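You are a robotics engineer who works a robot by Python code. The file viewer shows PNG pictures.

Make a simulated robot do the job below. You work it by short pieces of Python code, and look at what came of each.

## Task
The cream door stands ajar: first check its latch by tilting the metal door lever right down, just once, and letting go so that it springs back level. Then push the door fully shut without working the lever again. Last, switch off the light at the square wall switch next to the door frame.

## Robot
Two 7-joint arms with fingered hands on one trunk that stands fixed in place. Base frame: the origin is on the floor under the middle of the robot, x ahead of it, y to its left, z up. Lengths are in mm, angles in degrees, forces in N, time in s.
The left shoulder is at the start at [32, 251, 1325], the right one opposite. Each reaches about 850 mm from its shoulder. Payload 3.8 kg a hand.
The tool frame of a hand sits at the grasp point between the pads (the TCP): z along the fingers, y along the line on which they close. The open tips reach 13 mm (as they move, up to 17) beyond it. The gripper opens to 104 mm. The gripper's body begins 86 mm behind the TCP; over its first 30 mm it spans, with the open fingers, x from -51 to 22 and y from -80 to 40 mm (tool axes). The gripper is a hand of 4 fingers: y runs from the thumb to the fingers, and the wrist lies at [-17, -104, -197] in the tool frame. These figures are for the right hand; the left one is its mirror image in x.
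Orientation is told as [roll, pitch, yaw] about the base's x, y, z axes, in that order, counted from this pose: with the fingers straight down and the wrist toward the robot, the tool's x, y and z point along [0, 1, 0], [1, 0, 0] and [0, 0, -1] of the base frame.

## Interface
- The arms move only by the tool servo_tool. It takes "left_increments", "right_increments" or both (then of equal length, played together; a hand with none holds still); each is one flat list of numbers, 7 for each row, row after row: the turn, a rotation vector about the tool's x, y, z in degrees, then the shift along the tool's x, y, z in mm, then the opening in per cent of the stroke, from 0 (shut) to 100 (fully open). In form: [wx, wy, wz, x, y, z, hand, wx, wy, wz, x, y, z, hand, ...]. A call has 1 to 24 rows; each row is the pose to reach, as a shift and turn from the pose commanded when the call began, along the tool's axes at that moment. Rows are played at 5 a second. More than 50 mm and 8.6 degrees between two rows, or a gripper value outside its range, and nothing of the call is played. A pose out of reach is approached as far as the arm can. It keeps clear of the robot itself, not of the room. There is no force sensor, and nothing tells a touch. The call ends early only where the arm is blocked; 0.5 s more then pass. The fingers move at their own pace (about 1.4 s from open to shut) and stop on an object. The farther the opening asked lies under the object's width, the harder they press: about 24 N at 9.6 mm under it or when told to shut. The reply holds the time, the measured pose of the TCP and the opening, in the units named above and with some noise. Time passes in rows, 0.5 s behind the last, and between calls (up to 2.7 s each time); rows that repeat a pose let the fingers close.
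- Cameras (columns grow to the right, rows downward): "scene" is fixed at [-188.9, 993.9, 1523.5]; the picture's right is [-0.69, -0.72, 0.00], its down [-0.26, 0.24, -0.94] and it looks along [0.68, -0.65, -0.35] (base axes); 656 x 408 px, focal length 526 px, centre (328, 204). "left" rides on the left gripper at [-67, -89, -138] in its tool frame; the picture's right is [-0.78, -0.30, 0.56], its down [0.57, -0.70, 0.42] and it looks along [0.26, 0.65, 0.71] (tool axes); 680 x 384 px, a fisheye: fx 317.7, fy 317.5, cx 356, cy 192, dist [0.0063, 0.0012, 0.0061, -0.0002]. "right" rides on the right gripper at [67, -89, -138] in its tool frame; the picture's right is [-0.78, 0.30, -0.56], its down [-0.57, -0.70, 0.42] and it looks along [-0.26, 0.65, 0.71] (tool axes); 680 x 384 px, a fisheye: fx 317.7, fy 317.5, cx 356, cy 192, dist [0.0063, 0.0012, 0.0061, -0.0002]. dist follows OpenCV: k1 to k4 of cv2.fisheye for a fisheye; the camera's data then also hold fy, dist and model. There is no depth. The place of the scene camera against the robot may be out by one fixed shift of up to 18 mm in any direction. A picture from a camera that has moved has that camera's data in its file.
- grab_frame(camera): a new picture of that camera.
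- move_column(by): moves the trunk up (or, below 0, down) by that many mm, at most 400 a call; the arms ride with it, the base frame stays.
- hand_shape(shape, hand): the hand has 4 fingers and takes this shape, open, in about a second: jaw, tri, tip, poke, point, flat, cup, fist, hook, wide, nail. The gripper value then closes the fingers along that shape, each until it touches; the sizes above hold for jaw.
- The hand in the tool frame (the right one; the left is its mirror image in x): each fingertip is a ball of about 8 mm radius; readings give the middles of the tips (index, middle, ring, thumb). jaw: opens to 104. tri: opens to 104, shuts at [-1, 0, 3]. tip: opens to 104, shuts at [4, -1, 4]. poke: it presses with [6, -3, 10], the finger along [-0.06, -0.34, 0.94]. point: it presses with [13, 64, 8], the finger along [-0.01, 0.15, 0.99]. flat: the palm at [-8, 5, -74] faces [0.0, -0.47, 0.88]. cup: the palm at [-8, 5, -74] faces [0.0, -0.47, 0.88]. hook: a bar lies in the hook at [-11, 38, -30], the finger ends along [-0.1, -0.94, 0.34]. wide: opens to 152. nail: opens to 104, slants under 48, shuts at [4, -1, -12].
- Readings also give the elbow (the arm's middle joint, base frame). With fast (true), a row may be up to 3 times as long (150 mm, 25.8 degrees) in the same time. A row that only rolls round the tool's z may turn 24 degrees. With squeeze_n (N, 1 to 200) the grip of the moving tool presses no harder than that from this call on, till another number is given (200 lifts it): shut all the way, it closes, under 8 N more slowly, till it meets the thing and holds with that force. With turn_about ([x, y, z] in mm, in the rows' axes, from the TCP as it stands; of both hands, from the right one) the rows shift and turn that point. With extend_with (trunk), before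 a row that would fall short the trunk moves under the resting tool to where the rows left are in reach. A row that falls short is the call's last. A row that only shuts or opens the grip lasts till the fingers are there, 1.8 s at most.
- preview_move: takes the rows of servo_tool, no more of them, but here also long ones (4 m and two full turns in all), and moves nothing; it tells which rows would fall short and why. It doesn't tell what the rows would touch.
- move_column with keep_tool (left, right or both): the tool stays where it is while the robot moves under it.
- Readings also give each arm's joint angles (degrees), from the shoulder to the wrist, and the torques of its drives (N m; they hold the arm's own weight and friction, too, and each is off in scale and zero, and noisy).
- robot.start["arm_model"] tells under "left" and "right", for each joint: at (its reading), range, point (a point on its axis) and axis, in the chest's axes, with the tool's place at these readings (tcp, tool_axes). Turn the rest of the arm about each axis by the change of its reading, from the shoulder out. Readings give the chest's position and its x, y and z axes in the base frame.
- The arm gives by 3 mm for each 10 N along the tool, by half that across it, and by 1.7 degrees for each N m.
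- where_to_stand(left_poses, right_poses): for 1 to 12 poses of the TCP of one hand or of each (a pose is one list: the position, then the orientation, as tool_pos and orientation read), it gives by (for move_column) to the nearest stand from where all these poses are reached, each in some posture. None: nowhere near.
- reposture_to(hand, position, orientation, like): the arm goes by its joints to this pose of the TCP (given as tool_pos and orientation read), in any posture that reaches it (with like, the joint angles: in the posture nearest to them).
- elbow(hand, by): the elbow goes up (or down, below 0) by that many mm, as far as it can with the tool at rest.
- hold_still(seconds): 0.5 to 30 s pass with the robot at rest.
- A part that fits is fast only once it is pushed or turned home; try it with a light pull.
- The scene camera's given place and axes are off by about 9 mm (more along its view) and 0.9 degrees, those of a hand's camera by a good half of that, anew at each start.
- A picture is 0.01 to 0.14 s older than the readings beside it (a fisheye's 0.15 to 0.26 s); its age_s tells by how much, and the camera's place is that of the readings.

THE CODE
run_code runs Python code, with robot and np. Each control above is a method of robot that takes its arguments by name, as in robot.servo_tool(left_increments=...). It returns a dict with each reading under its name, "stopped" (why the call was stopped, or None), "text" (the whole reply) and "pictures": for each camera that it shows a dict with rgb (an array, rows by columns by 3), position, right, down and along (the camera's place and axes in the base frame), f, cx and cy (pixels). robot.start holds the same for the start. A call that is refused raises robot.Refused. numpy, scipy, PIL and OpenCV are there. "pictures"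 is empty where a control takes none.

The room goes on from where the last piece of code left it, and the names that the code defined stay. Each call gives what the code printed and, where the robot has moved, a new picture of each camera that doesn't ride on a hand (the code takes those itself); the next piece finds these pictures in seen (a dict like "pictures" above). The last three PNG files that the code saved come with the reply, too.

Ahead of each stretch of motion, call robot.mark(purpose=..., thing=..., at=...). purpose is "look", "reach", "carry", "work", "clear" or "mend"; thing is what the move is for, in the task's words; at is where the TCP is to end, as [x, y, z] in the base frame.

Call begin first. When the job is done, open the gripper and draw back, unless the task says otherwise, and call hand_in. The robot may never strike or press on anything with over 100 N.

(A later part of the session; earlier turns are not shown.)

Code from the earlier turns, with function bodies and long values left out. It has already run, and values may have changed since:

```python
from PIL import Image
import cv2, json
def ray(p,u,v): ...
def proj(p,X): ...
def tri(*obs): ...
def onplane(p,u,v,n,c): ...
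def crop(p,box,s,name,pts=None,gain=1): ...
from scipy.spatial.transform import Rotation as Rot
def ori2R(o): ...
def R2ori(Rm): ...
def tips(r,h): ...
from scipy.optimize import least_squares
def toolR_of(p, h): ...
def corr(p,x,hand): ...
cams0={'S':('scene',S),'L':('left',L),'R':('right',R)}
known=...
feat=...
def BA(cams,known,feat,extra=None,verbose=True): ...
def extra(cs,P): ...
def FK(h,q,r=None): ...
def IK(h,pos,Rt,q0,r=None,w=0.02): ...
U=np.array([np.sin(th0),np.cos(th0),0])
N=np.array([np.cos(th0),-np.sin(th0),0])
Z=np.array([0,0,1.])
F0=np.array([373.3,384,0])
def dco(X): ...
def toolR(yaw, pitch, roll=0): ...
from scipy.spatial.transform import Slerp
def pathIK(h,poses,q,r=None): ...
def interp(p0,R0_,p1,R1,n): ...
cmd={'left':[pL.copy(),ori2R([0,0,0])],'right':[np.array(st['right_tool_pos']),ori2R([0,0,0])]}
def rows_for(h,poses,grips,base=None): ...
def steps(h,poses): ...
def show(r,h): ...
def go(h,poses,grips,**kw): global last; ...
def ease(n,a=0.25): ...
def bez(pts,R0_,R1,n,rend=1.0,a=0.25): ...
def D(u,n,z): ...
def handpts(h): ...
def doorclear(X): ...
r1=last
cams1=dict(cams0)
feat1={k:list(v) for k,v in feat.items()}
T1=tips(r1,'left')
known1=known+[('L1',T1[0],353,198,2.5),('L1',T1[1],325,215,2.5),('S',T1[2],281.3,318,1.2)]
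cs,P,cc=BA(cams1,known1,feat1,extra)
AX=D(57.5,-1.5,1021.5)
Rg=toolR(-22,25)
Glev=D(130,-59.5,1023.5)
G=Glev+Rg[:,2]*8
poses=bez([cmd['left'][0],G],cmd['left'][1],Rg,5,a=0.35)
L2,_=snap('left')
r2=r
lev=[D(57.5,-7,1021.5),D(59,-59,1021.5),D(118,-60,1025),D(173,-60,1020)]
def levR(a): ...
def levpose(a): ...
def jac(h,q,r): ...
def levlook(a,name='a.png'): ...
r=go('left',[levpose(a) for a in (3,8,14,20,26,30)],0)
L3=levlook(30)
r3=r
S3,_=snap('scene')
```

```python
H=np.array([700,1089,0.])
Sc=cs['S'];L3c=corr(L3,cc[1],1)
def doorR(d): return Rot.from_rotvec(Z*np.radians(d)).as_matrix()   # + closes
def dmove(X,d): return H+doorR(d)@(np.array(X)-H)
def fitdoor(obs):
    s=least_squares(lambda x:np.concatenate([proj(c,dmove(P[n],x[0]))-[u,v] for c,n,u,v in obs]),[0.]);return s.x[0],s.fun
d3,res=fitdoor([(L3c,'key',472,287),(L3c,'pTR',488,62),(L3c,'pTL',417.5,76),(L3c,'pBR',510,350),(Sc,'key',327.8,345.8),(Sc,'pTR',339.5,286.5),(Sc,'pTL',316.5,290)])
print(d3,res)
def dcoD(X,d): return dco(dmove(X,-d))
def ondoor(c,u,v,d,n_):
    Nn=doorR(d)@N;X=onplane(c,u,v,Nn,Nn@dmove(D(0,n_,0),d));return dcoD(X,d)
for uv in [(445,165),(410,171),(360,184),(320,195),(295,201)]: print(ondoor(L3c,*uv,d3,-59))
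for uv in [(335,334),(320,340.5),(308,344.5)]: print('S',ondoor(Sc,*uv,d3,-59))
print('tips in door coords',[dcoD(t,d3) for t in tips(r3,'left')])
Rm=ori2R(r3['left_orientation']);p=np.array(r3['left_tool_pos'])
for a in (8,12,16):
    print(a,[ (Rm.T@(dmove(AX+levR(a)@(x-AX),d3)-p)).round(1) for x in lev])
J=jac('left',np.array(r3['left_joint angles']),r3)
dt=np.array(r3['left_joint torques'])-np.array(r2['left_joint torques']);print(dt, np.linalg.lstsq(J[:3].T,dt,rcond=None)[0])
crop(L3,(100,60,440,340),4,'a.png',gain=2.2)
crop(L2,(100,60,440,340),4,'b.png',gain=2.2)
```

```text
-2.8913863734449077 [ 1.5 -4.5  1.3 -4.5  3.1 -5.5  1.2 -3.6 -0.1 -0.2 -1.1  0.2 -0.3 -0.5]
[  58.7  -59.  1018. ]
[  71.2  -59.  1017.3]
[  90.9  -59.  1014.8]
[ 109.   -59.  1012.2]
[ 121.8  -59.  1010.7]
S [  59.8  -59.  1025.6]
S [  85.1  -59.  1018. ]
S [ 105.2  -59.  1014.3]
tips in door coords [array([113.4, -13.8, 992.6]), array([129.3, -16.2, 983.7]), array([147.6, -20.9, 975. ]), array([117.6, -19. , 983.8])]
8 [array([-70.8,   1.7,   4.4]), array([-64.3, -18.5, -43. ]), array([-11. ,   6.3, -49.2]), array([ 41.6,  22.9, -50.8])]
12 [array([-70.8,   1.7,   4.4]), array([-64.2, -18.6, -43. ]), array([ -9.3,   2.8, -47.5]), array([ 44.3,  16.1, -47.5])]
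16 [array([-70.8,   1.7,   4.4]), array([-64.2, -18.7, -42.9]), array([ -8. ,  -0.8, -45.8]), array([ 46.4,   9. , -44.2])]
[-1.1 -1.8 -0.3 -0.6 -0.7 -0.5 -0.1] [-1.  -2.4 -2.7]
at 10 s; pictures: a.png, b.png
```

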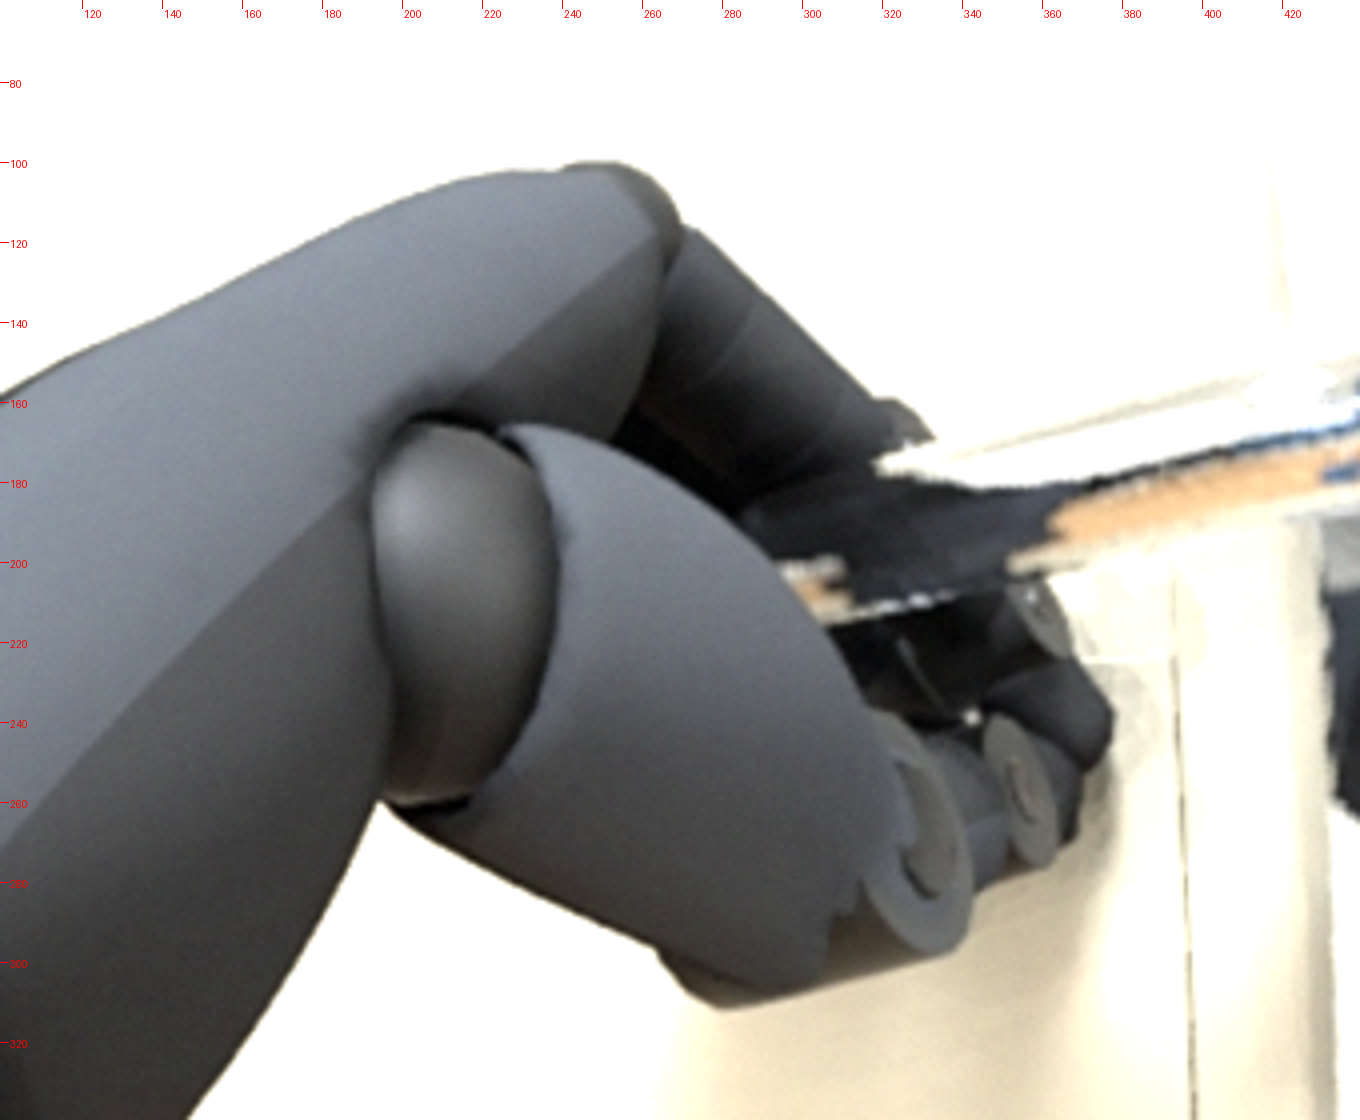

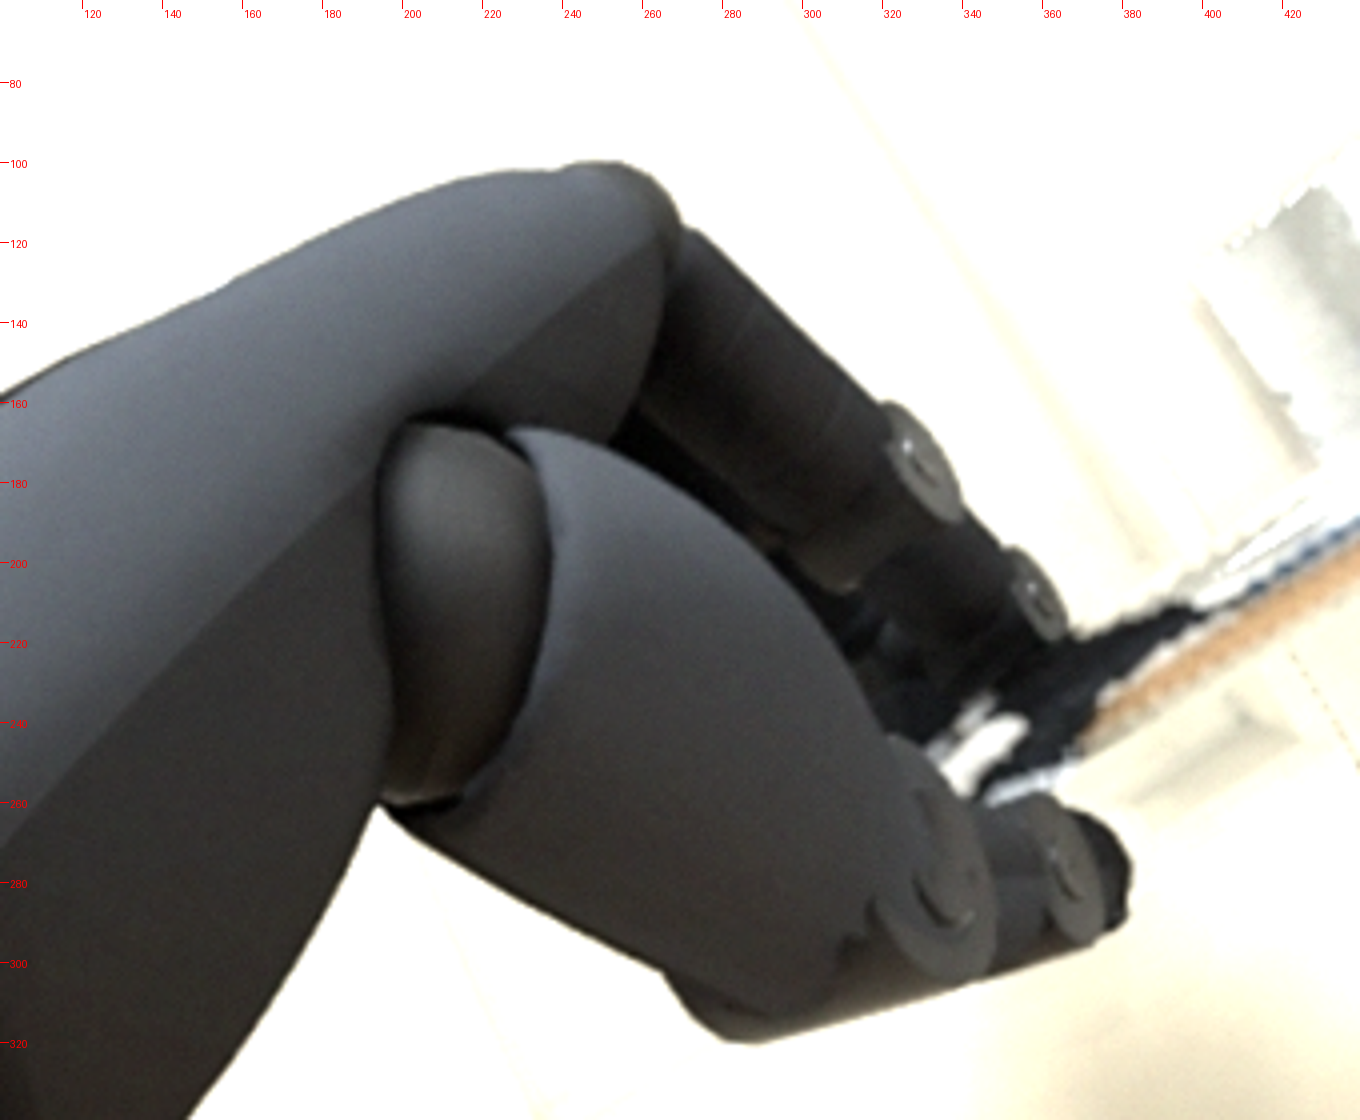

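```python
dd=-2.9
N2=doorR(dd)@N;AX2=dmove(AX,dd)
p30,R30=cmd['left'][0].copy(),cmd['left'][1].copy()
Ct=np.array([33,13,-48.]);C30=p30+R30@Ct
print(dcoD(C30,dd))
def rot2(a): return Rot.from_rotvec(-N2*np.radians(a)).as_matrix()
def lp2(b):
    Rt=rot2(0.65*b)@R30
    return (AX2+rot2(b)@(C30-AX2)-Rt@Ct,Rt)
ft=np.array(r3['left_fingertips'])
for b in (0,10,20,30,40):
    p,Rt=lp2(b);print(b,p,[dcoD(p+Rt@t,dd) for t in ft[[0,3]]])
print(robot.preview_move(left_increments=rows_for('left',[lp2(b) for b in (10,20,30,40,50)],0))['text'])
robot.mark(purpose='work',thing='metal door lever',at=[float(x) for x in lp2(30)[0]])
r=go('left',[lp2(b) for b in (3,8,13,17,20)],0);r4=r
L4,_=snap('left');S4,_=snap('scene')
crop(L4,(240,0,680,384),3,'a.png');crop(S4,(250,260,390,408),6,'b.png')
```

```text
[159.  -60.9 996.2]
0 [377.1 514.8 983.9] [array([113.5, -14. , 989.7]), array([117.6, -19.2, 980.8])]
10 [373.8 508.5 971.3] [array([107.1, -14. , 977.7]), array([110.2, -19.2, 968.3])]
20 [369.3 500.2 960.1] [array([ 98.5, -14. , 966.9]), array([100.5, -19.2, 957.3])]
30 [363.9 490.  950.8] [array([ 87.7, -14. , 957.9]), array([ 88.6, -19.2, 948.1])]
40 [357.6 478.3 943.6] [array([ 75.3, -14. , 951. ]), array([ 75.1, -19.2, 941.2])]
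every row is in reach
left fingertips at the last pose, as now bent (base frame): [[355.0, 462.0, 947.0], [356.0, 470.0, 931.0], [358.0, 482.0, 916.0], [350.0, 463.0, 938.0]]
stopped None t 11.3
  tool_pos [369.3, 500.6, 962.5]
  orientation [-62.1, -39.7, 30.3]
  finger_gap 0.2
  fingertips [[-7.8, 4.5, 3.4], [11.0, 2.6, 2.6], [29.9, 3.0, -0.5], [0.9, -2.8, 1.1]]
  joint angles [7.3, 5.9, 72.2, 78.1, 92.5, -87.4, -51.9]
  joint torques [2.45, 5.58, -0.71, 4.44, 0.44, -0.6, 0.04]
  elbow [73.3, 312.2, 1008.1]
  err pos [-0.   0.4  2.4] rot(base) [ 0.1  0.4 -0.1] chest [14.8, 2.1, 1325.5]
at 11 s; pictures: scene, a.png, b.png
```

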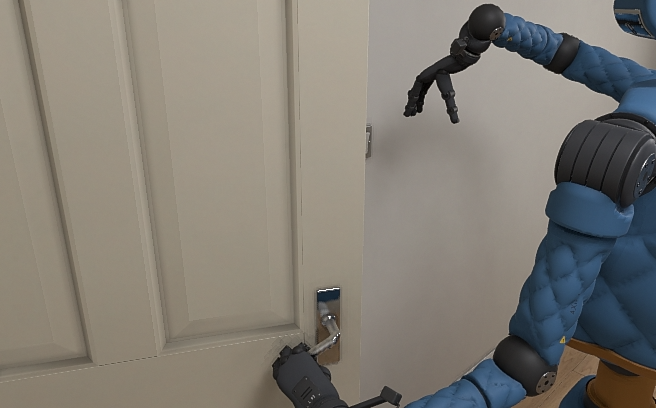

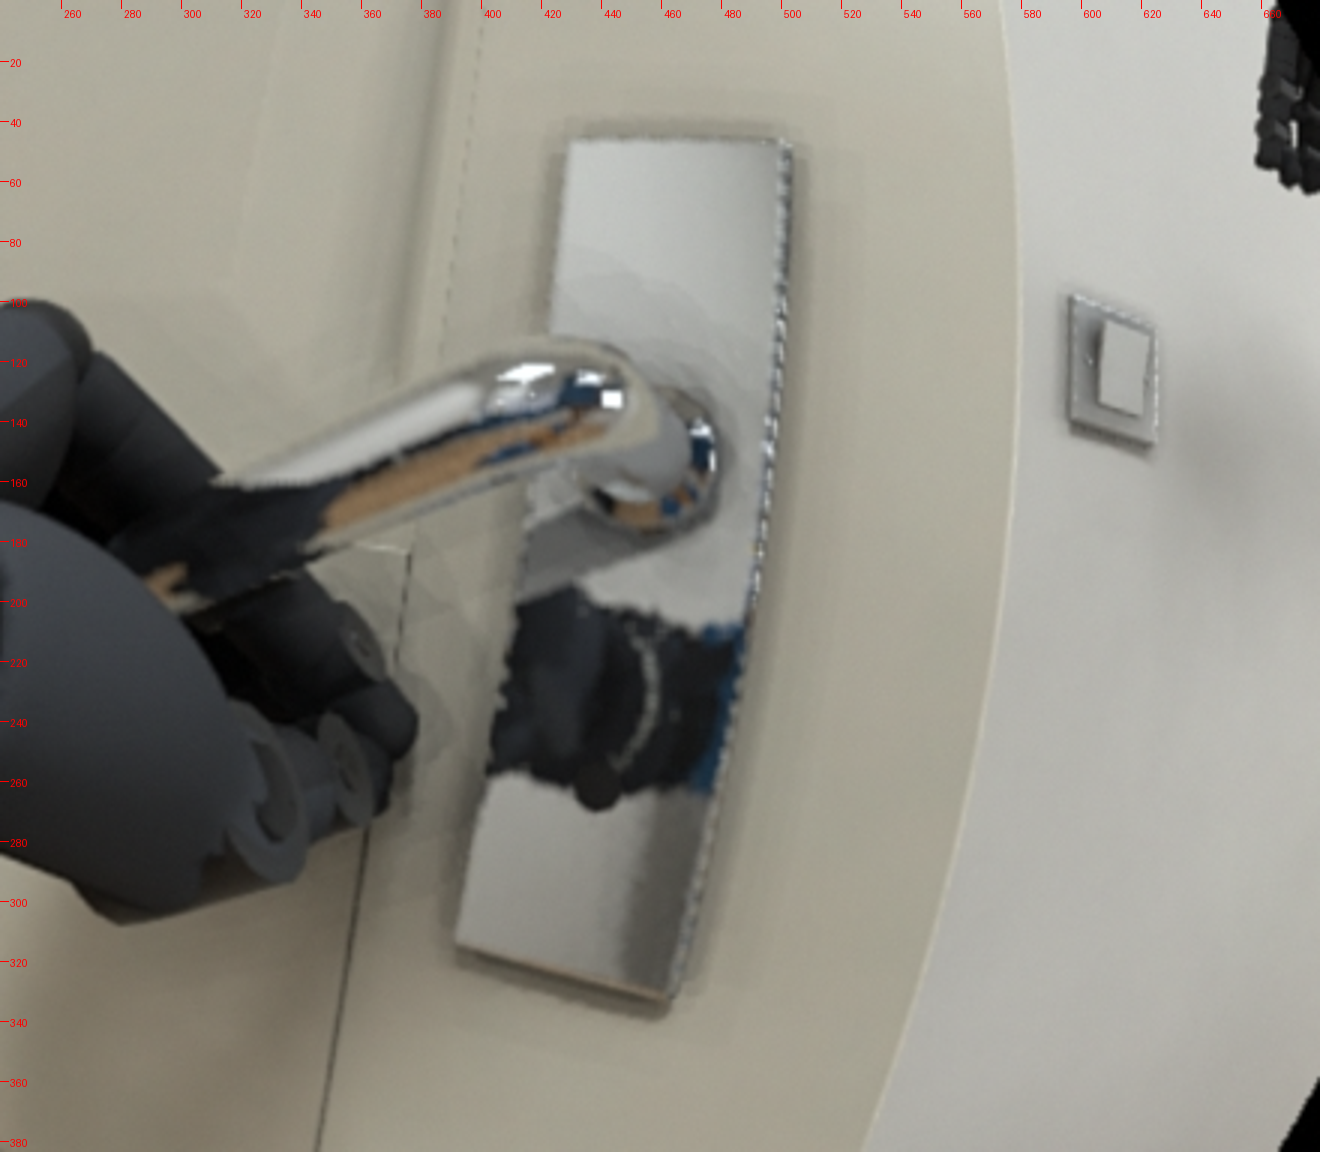

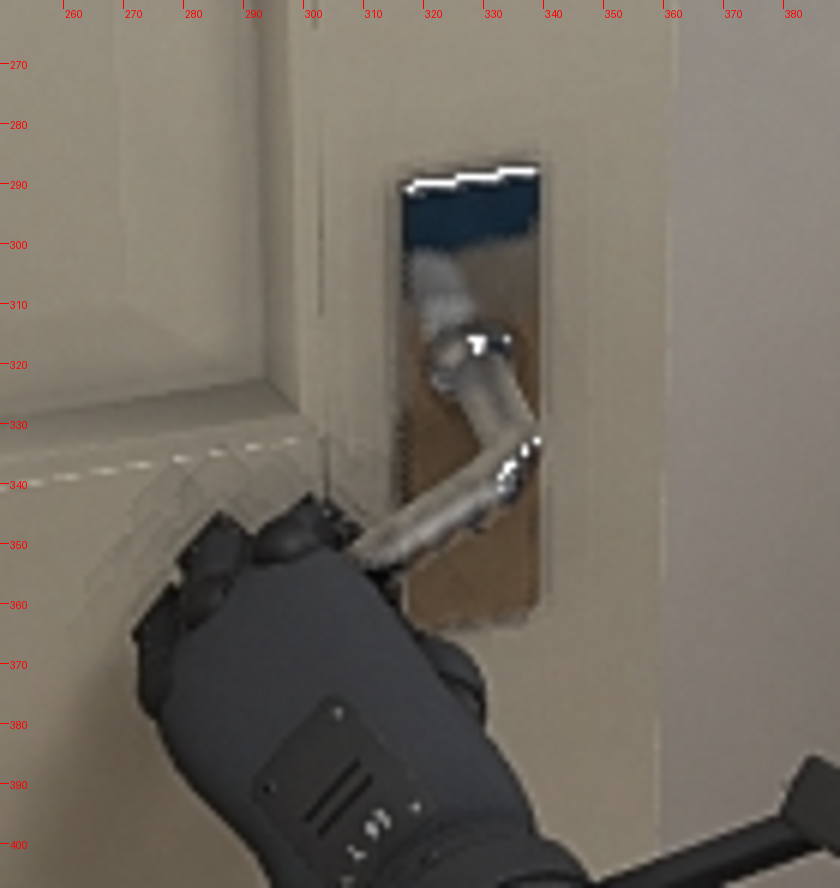

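```python
L4c=corr(L4,cc[1],1)
d4,res=fitdoor([(L4c,'key',438.5,262),(L4c,'pTR',501,46.5),(L4c,'pTL',428.5,46.5),(L4c,'pBR',463,332),(Sc,'key',328,346.3),(Sc,'pTR',339.5,287.3),(Sc,'pTL',316.5,290.7)])
print(d4,res)
def levang(c,uvs,d):
    X=np.array([ondoor(c,*uv,d,-59) for uv in uvs]);k=np.polyfit(X[:,0],X[:,2],1)[0]
    return round(-np.degrees(np.arctan(k))+3.7,1),X
print(levang(L4c,[(410,136),(370,153),(330,172),(295,189)],d4))
print(levang(Sc,[(333,337.5),(320,346),(310,352.5)],d4))
print(levang(L3c,[(410,171),(360,184),(320,195),(295,201)],d3)[0])
print('tips',[dcoD(t,d4) for t in tips(r4,'left')])
def force(r,rref,Ct,h='left'):
    q=np.array(r[h+'_joint angles']);J=jac(h,q,r);p,Rm,_=FK(h,q,r);c=Rm@Ct/1000
    Jc=J[:3]+np.cross(J[3:].T,c).T
    return Jc
Jc=force(r4,r2,Ct);print(np.round(Jc*100)); 
for r_ in (r2,r3,r4): print(r_['left_joint torques'])
print(Jc.T@(rot2(32)@Z)*10)
```

```text
-3.2127268996006593 [ 1.9 -3.1  4.4 -2.7  6.7 -3.9  0.7 -0.4  0.4  0.6 -0.4  0.6  0.3 -0. ]
(np.float64(32.2), array([[  64.7,  -59. , 1016. ],
       [  78.9,  -59. , 1008.7],
       [  94.7,  -59. , 1000. ],
       [ 110.6,  -59. ,  991.1]]))
(np.float64(32.6), array([[  64.1,  -59. , 1022.4],
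       [  85.9,  -59. , 1010.3],
       [ 102.7,  -59. , 1001.1]]))
11.2
tips [array([ 98.7,  -9.7, 969.5]), array([111.3, -13.2, 955.7]), array([125.9, -17.9, 944.3]), array([100.7, -15.7, 959.7])]
[[ 36.  -3. -27.  -0.  -1.   4.  -0.]
 [  0.  39.  28.   6.   2.  19.  -1.]
 [ 32.  30.   0.  32.  19.  -2.  -1.]]
[6.05, 10.09, -0.88, 5.8, 1.43, 0.24, 0.26]
[4.9, 8.27, -1.2, 5.15, 0.75, -0.27, 0.17]
[2.45, 5.58, -0.71, 4.44, 0.44, -0.6, 0.04]
[ 3.6  4.3  0.7  3.   1.7  0.8 -0.2]
at 11 s; pictures: none, as the robot has not moved
```

```python
p20,R20=cmd['left'][0].copy(),cmd['left'][1].copy();C20=p20+R20@Ct
def lp3(b):
    Rt=rot2(0.4*b)@R20
    return (AX2+rot2(b)@(C20-AX2)-Rt@Ct,Rt)
ft=np.array(r4['left_fingertips'])
for b in (0,8,14,20):
    p,Rt=lp3(b);print(b,p,[dcoD(p+Rt@t,d4) for t in ft[[0,3]]])
robot.mark(purpose='work',thing='metal door lever',at=[float(x) for x in lp3(8)[0]])
r=go('left',[lp3(b) for b in (3,6,8)],0);r5=r
L5,_=snap('left');S5,_=snap('scene')
crop(L5,(240,0,680,384),3,'a.png');crop(S5,(250,260,390,408),6,'b.png')
```

```text
0 [369.3 500.2 960.1] [array([ 98.4,  -9.6, 967.1]), array([100.4, -15.5, 957.3])]
8 [365.  492.2 951. ] [array([ 89.7,  -9.5, 958.1]), array([ 91.2, -15.4, 948.3])]
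14 [361.4 485.4 945. ] [array([ 82.3,  -9.5, 952.3]), array([ 83.3, -15.4, 942.4])]
20 [357.4 478.  939.9] [array([ 74.2,  -9.5, 947.3]), array([ 74.8, -15.3, 937.3])]
stopped None t 12.4
  tool_pos [364.9, 494.2, 955.6]
  orientation [-64.4, -36.9, 31.8]
  finger_gap 0.2
  fingertips [[-7.8, 4.5, 3.4], [11.0, 2.6, 2.6], [29.3, 0.5, -1.7], [0.9, -2.8, 1.1]]
  joint angles [7.4, 4.5, 73.2, 78.7, 91.2, -88.0, -49.3]
  joint torques [0.91, 3.94, -1.85, 3.47, -0.18, -1.76, -0.08]
  elbow [73.9, 304.6, 1006.4]
  err pos [-0.1  2.   4.6] rot(base) [-0.   0.3 -0.1] chest [14.9, 1.5, 1323.9]
at 12 s; pictures: scene, a.png, b.png
```

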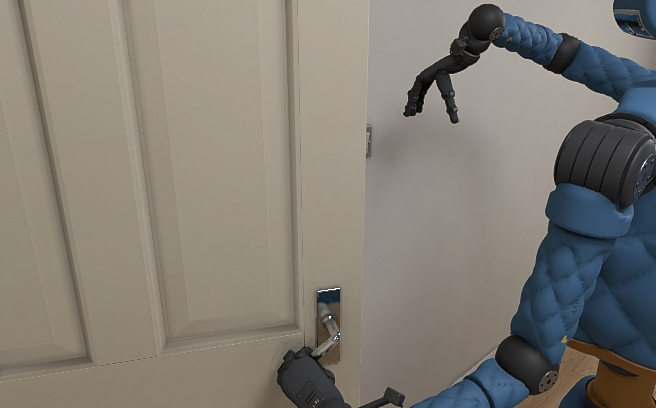

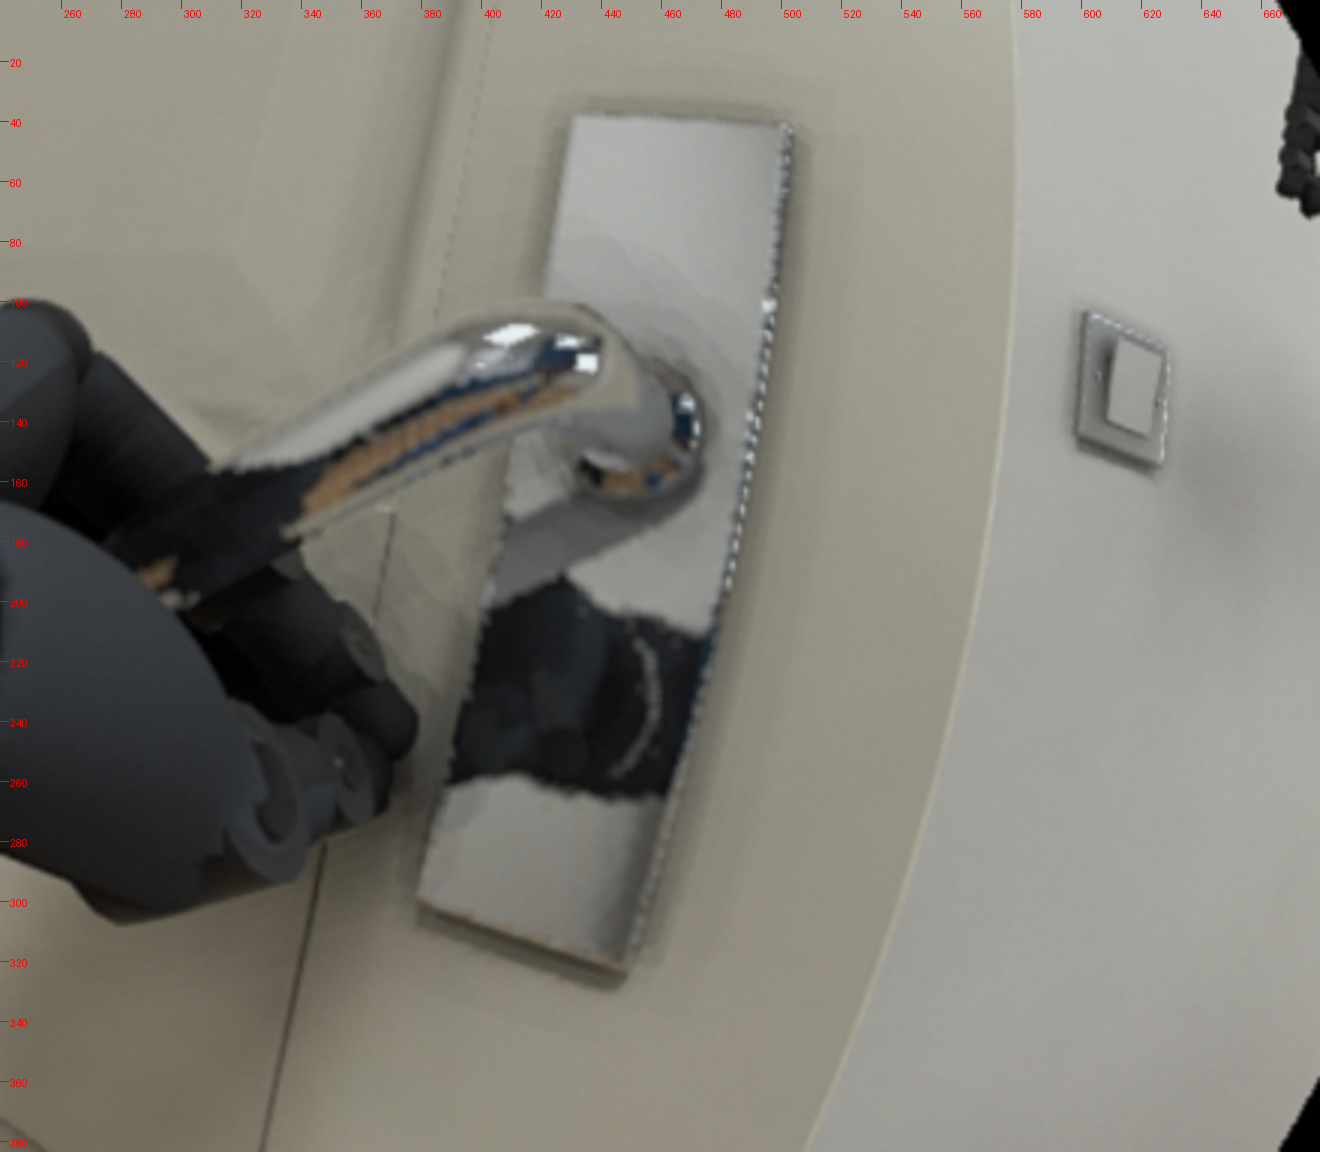

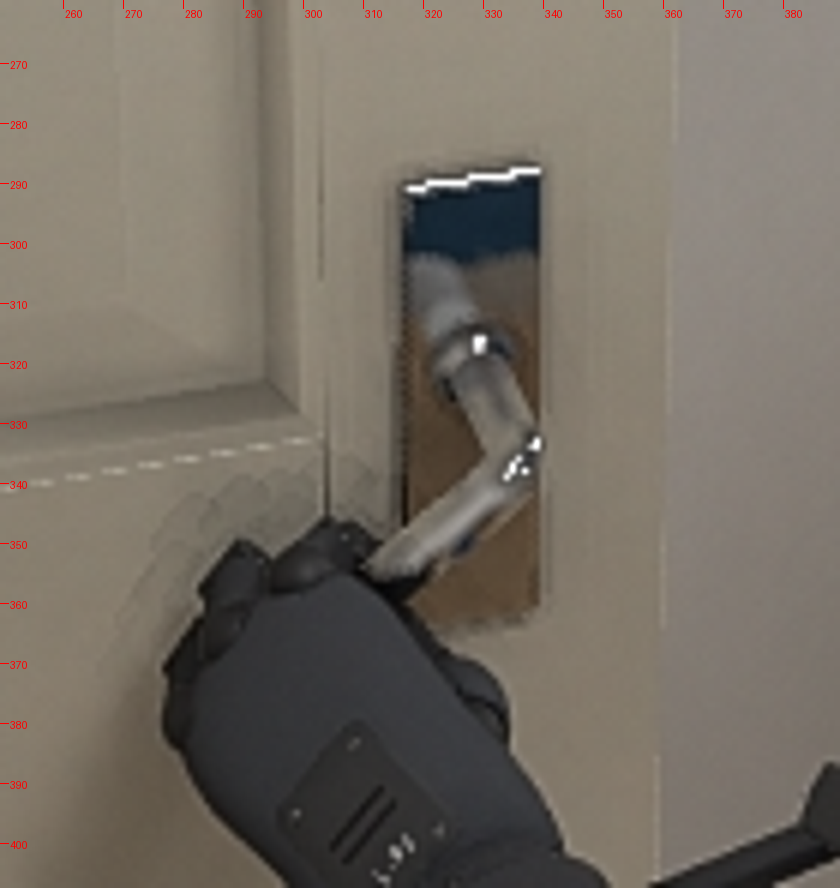

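```python
L5c=corr(L5,cc[1],1)
d5,res=fitdoor([(L5c,'key',427,249),(L5c,'pTR',502,41),(L5c,'pTL',429.5,38),(L5c,'pBR',449,322),(Sc,'pTR',339.7,287.4),(Sc,'pTL',316.7,290.8)])
print(d5,res)
print(levang(L5c,[(405,125),(368,144),(328,167),(293,187)],d5))
print(levang(Sc,[(333,339),(322,348),(313,355)],d5))
print('tips',[dcoD(t,d5) for t in tips(r5,'left')])
dt=np.array(r5['left_joint torques'])-np.array(r4['left_joint torques']);Jc=force(r5,r2,Ct);print(dt,np.linalg.lstsq(Jc.T,dt,rcond=None)[0])
# rectified views on the lever plane
def rect(c,d,n_,u0=20,u1=190,z0=920,z1=1060,s=5):
    uu,zz=np.meshgrid(np.arange(u1,u0,-1/s),np.arange(z1,z0,-1/s))
    X=F0+uu[...,None]*U+n_*N+zz[...,None]*Z;X=H+(X-H)@doorR(d).T-c['position']
    x,y,z=X@c['right'],X@c['down'],X@c['along']
    if c.get('model')=='fisheye':
        r_=np.hypot(x,y);th=np.arctan2(r_,z);k=c['dist'];td=th*(1+k[0]*th**2+k[1]*th**4+k[2]*th**6+k[3]*th**8)
        mx=c['cx']+c['f']*td*x/r_;my=c['cy']+c['fy']*td*y/r_
    else: mx=c['cx']+c['f']*x/z;my=c['cy']+c['f']*y/z
    return cv2.remap(c['rgb'],mx.astype('f'),my.astype('f'),cv2.INTER_CUBIC)
ims=[rect(c,d,-59,u0=30,u1=140,z0=950,z1=1045) for c,d in [(corr(L2,cc[1],1),0),(L4c,d4),(L5c,d5)]]
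Image.fromarray(np.hstack(ims)).save('a.png')
```

```text
-3.2009744221842036 [ 3.9 -2.6  3.8 -3.9  6.9 -4.9  2.1 -1.2 -0.6  0.4  0.  -0.2]
(np.float64(39.1), array([[  63.8,  -59. , 1014.3],
       [  76.5,  -59. , 1005.8],
       [  91.5,  -59. ,  994.8],
       [ 106.7,  -59. ,  984. ]]))
(np.float64(39.3), array([[  64. ,  -59. , 1019.4],
       [  82.6,  -59. , 1005.7],
       [  97.8,  -59. ,  995.2]]))
tips [array([ 91.4, -10.7, 962.8]), array([103.2, -14.2, 948.3]), array([115.2, -20.9, 935.4]), array([ 92.8, -16.6, 952.9])]
[-1.5 -1.6 -1.1 -1.  -0.6 -1.2 -0.1] [-1.9 -4.3 -1.8]
at 12 s; pictures: a.png
```

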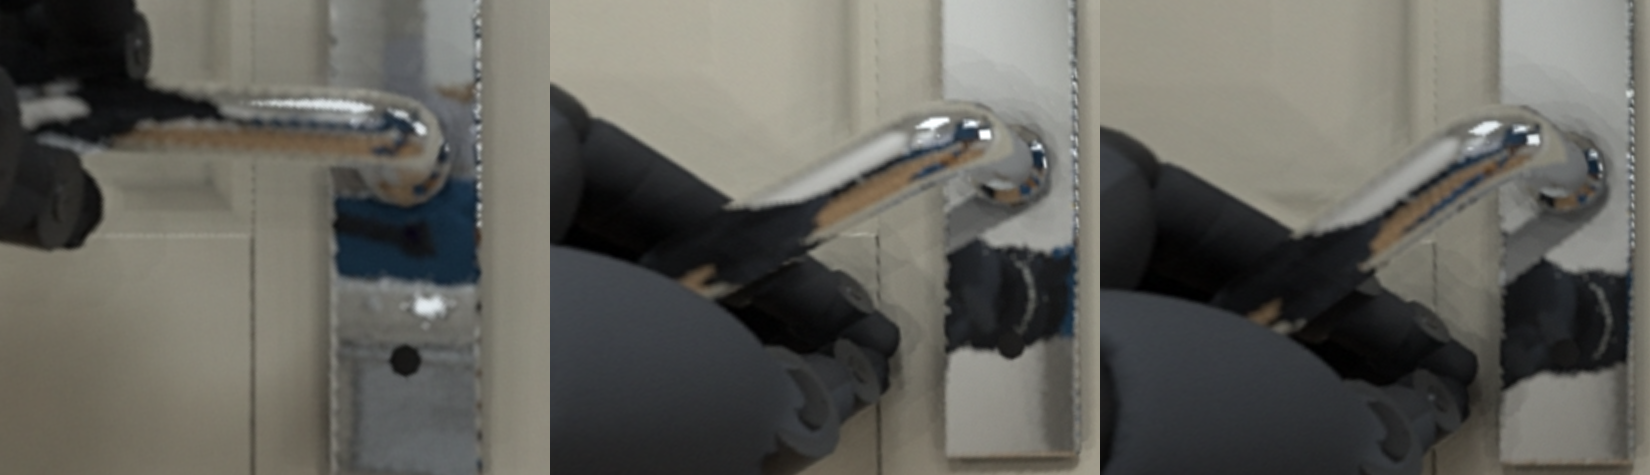

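```python
robot.mark(purpose='work',thing='metal door lever',at=[float(x) for x in lp3(13)[0]])
r=go('left',[lp3(b) for b in (11,13)],0);r6=r
L6,_=snap('left');S6,_=snap('scene')
crop(L6,(240,0,680,384),3,'a.png');crop(S6,(250,260,390,408),6,'b.png')
L6c=corr(L6,cc[1],1)
ims=[rect(c,d,-59,u0=30,u1=140,z0=950,z1=1045) for c,d in [(L4c,d4),(L5c,d5),(L6c,d5)]]
Image.fromarray(np.hstack(ims)).save('c.png')
dt=np.array(r6['left_joint torques'])-np.array(r5['left_joint torques']);Jc=force(r6,r2,Ct);print(dt,np.linalg.lstsq(Jc.T,dt,rcond=None)[0])
print('tips',[dcoD(t,d5) for t in tips(r6,'left')])
```

```text
stopped None t 13.1
  tool_pos [364.4, 493.4, 953.6]
  orientation [-64.8, -35.3, 31.6]
  finger_gap 0.2
  fingertips [[-7.8, 4.5, 3.4], [11.0, 2.6, 2.6], [29.3, 0.5, -1.7], [0.9, -2.8, 1.1]]
  joint angles [6.9, 4.4, 72.8, 79.3, 90.9, -87.8, -47.6]
  joint torques [-4.5, -2.34, -2.93, -0.13, -2.25, -3.49, -0.29]
  elbow [67.2, 305.2, 1007.1]
  err pos [2.4 6.8 7.7] rot(base) [ 0.6  0.6 -0.5] chest [15.2, 2.0, 1324.1]
[-5.4 -6.3 -1.1 -3.6 -2.1 -1.7 -0.2] [-6.1 -9.2 -9.7]
tips [array([ 90.6, -10.7, 960.8]), array([102. , -14.2, 946.1]), array([113.7, -21. , 932.8]), array([ 91.8, -16.7, 950.9])]
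at 13 s; pictures: scene, a.png, b.png, c.png
```

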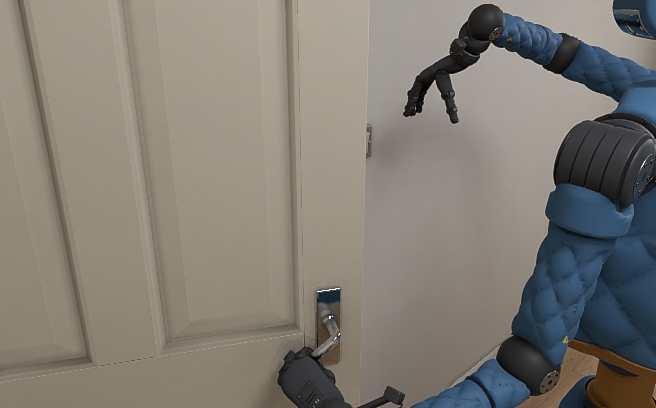

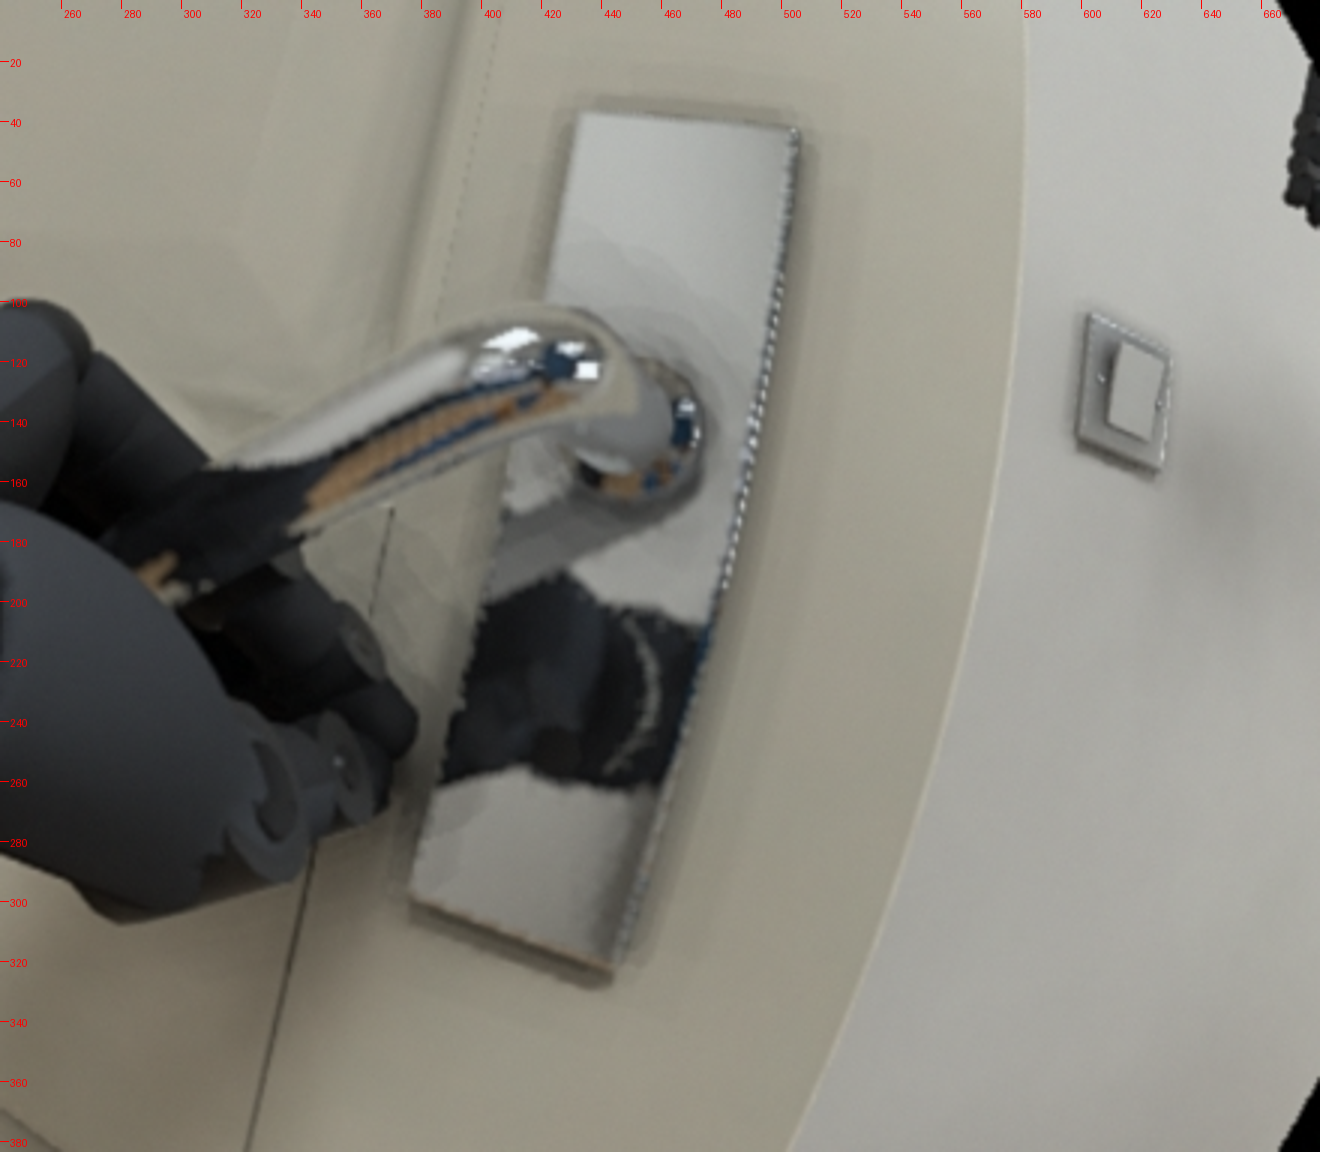

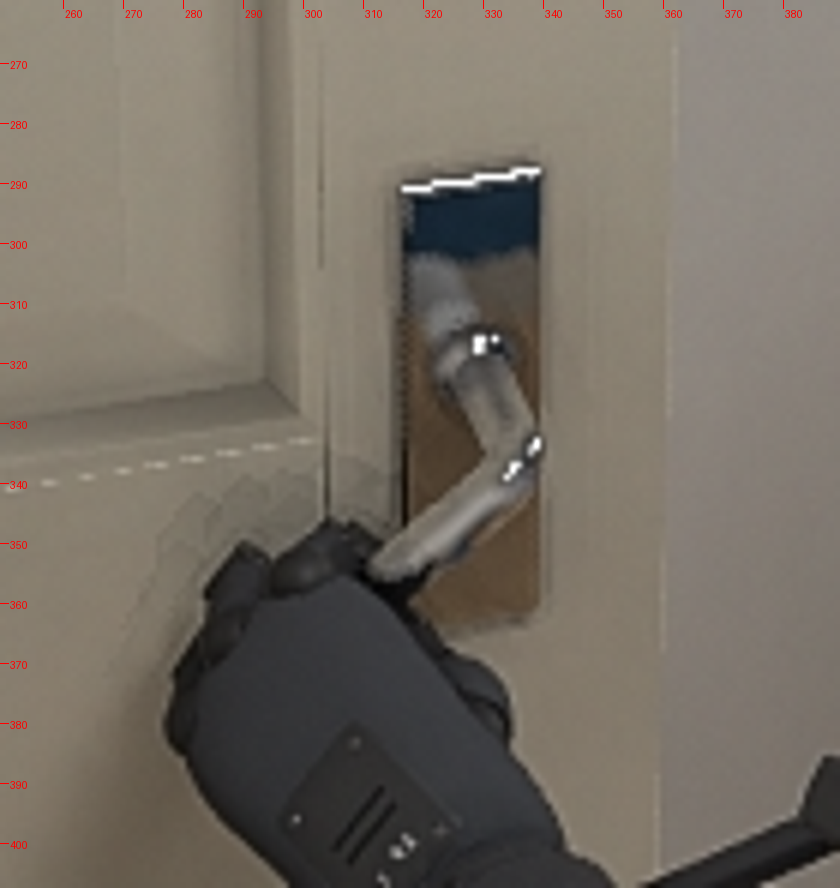

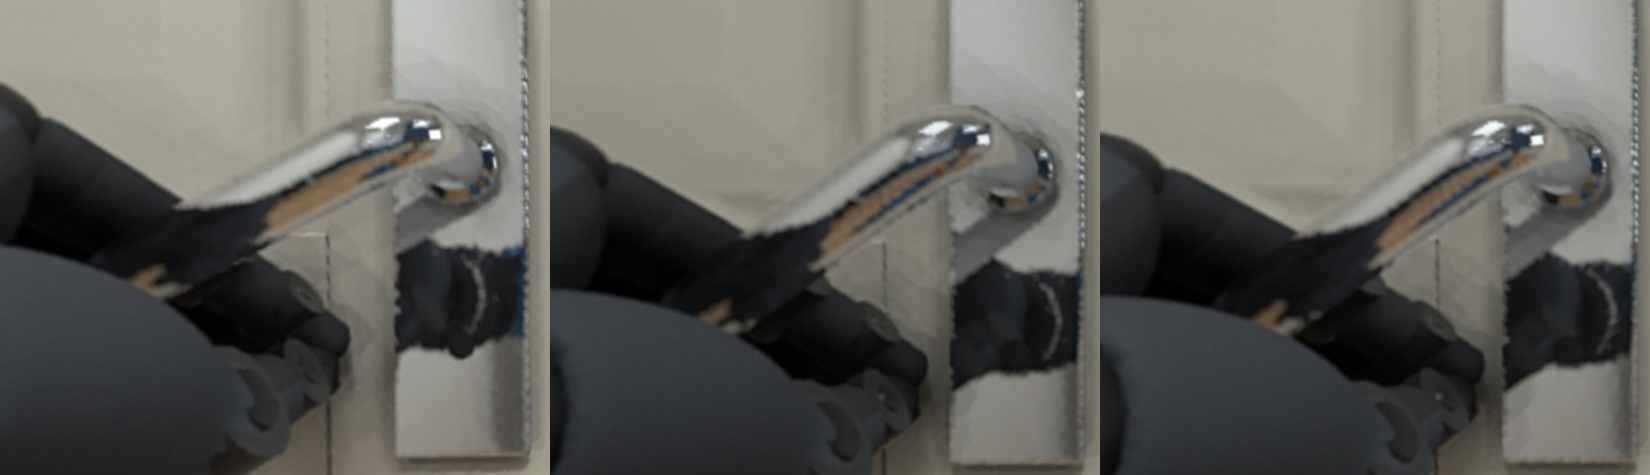

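```python
dd=-3.2;N2=doorR(dd)@N;AX2=dmove(AX,dd)
pc,Rc_=cmd['left'][0].copy(),cmd['left'][1].copy()
Cl=dmove(D(159,-59.5,1021.5),dd)   # point of the level lever under the ring finger
Cc=AX2+rot2(45)@(Cl-AX2);Ct0=Rc_.T@(Cc-pc);print(Ct0)
RA=rot2(6)@doorR(dd)@toolR(-20,25)
sl=Slerp([0,1],Rot.from_matrix([Rc_,RA]))
poses=[];gr=[]
for s,zc,yc,g in [(0.12,-45,13,14),(0.28,-40,12,28),(0.46,-35,10,42),(0.64,-31,8,52),(0.80,-28,6,58),(0.93,-24,4,60)]:
    Rt=sl(s).as_matrix();ct=np.array([Ct0[0]+(30-Ct0[0])*s,yc,zc])
    poses.append((AX2+rot2(45*(1-s))@(Cl-AX2)-Rt@ct,Rt));gr.append(g)
for zc in (-10,12,34,48):
    poses.append((Cl-RA@np.array([30,0,zc]),RA));gr.append(60)
for (p,Rt),g in zip(poses,gr):
    print(p,dcoD(p+Rt@np.array([-9,6+g*0.54,3.5]),dd),dcoD(p+Rt@np.array([0,-6-g*0.54,2]),dd))
print(steps('left',poses))
pv=robot.preview_move(left_increments=rows_for('left',poses,gr))['text'];print(pv)
```

```text
[ 30.1  15.4 -51.6]
[362.1 497.6 953. ] [ 97.8 -11.  966.6] [ 86.8 -24.1 943.6]
[362.8 508.  961.2] [110.  -12.3 980.2] [ 93.1 -31.5 945.4]
[363.8 518.1 972.3] [120.3 -13.  997.6] [101.  -38.7 949.1]
[364.6 525.8 984.4] [ 126.   -13.7 1014.6] [109.4 -44.  955.1]
[364.9 530.8 995.9] [ 127.8  -14.3 1029.1] [116.7 -47.6 962.6]
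[ 363.5  534.3 1006.7] [ 127.1  -16.6 1040.8] [122.2 -51.  971.7]
[ 354.1  540.1 1020.3] [ 126.   -27.6 1054.2] [124.6 -62.1 985. ]
[ 336.3  548.8 1029.8] [ 125.2  -47.5 1063.7] [123.8 -82.  994.5]
[ 318.4  557.5 1039.2] [ 124.3  -67.3 1073.1] [ 123.  -101.8 1003.9]
[ 307.   563.1 1045.2] [ 123.8  -80.  1079.1] [ 122.5 -114.5 1009.9]
(np.float64(22.0), np.float64(7.6))
every row is in reach
left fingertips at the last pose, as now bent (base frame): [[310.0, 554.0, 1049.0], [315.0, 571.0, 1046.0], [318.0, 589.0, 1045.0], [307.0, 563.0, 1043.0]]
at 13 s; pictures: scene
```

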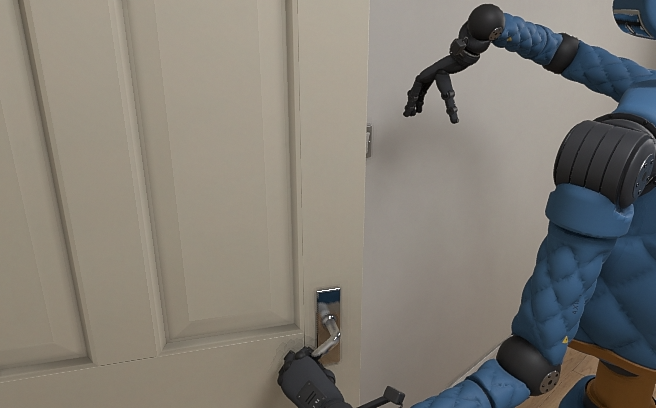

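```python
robot.mark(purpose='clear',thing='metal door lever',at=[float(x) for x in poses[-1][0]])
r=go('left',poses,gr);r7=r
L7,_=snap('left');S7,_=snap('scene');L7c=corr(L7,cc[1],1)
crop(L7c,(240,0,680,384),3,'a.png',pts=[dmove(x,dd) for x in lev+[P['key'],P['pTR'],P['pBR']]]);crop(S7,(250,260,390,408),6,'b.png')
```

```text
stopped None t 15.7
  tool_pos [306.1, 562.3, 1047.8]
  orientation [-13.7, -64.0, -10.8]
  finger_gap 61.8
  fingertips [[-10.6, 39.3, 4.1], [11.1, 38.0, 4.4], [33.2, 38.7, -0.5], [0.5, -40.0, 2.6]]
  joint angles [4.9, 16.3, 79.4, 81.6, 103.3, -99.7, -73.3]
  joint torques [4.0, 11.61, -0.31, 5.23, 1.02, 0.17, 0.15]
  elbow [56.0, 369.6, 1022.7]
  err pos [-0.9 -0.8  2.6] rot(base) [-0.1 -0.2  0. ] chest [14.4, 1.6, 1324.2]
at 16 s; pictures: scene, a.png, b.png
```

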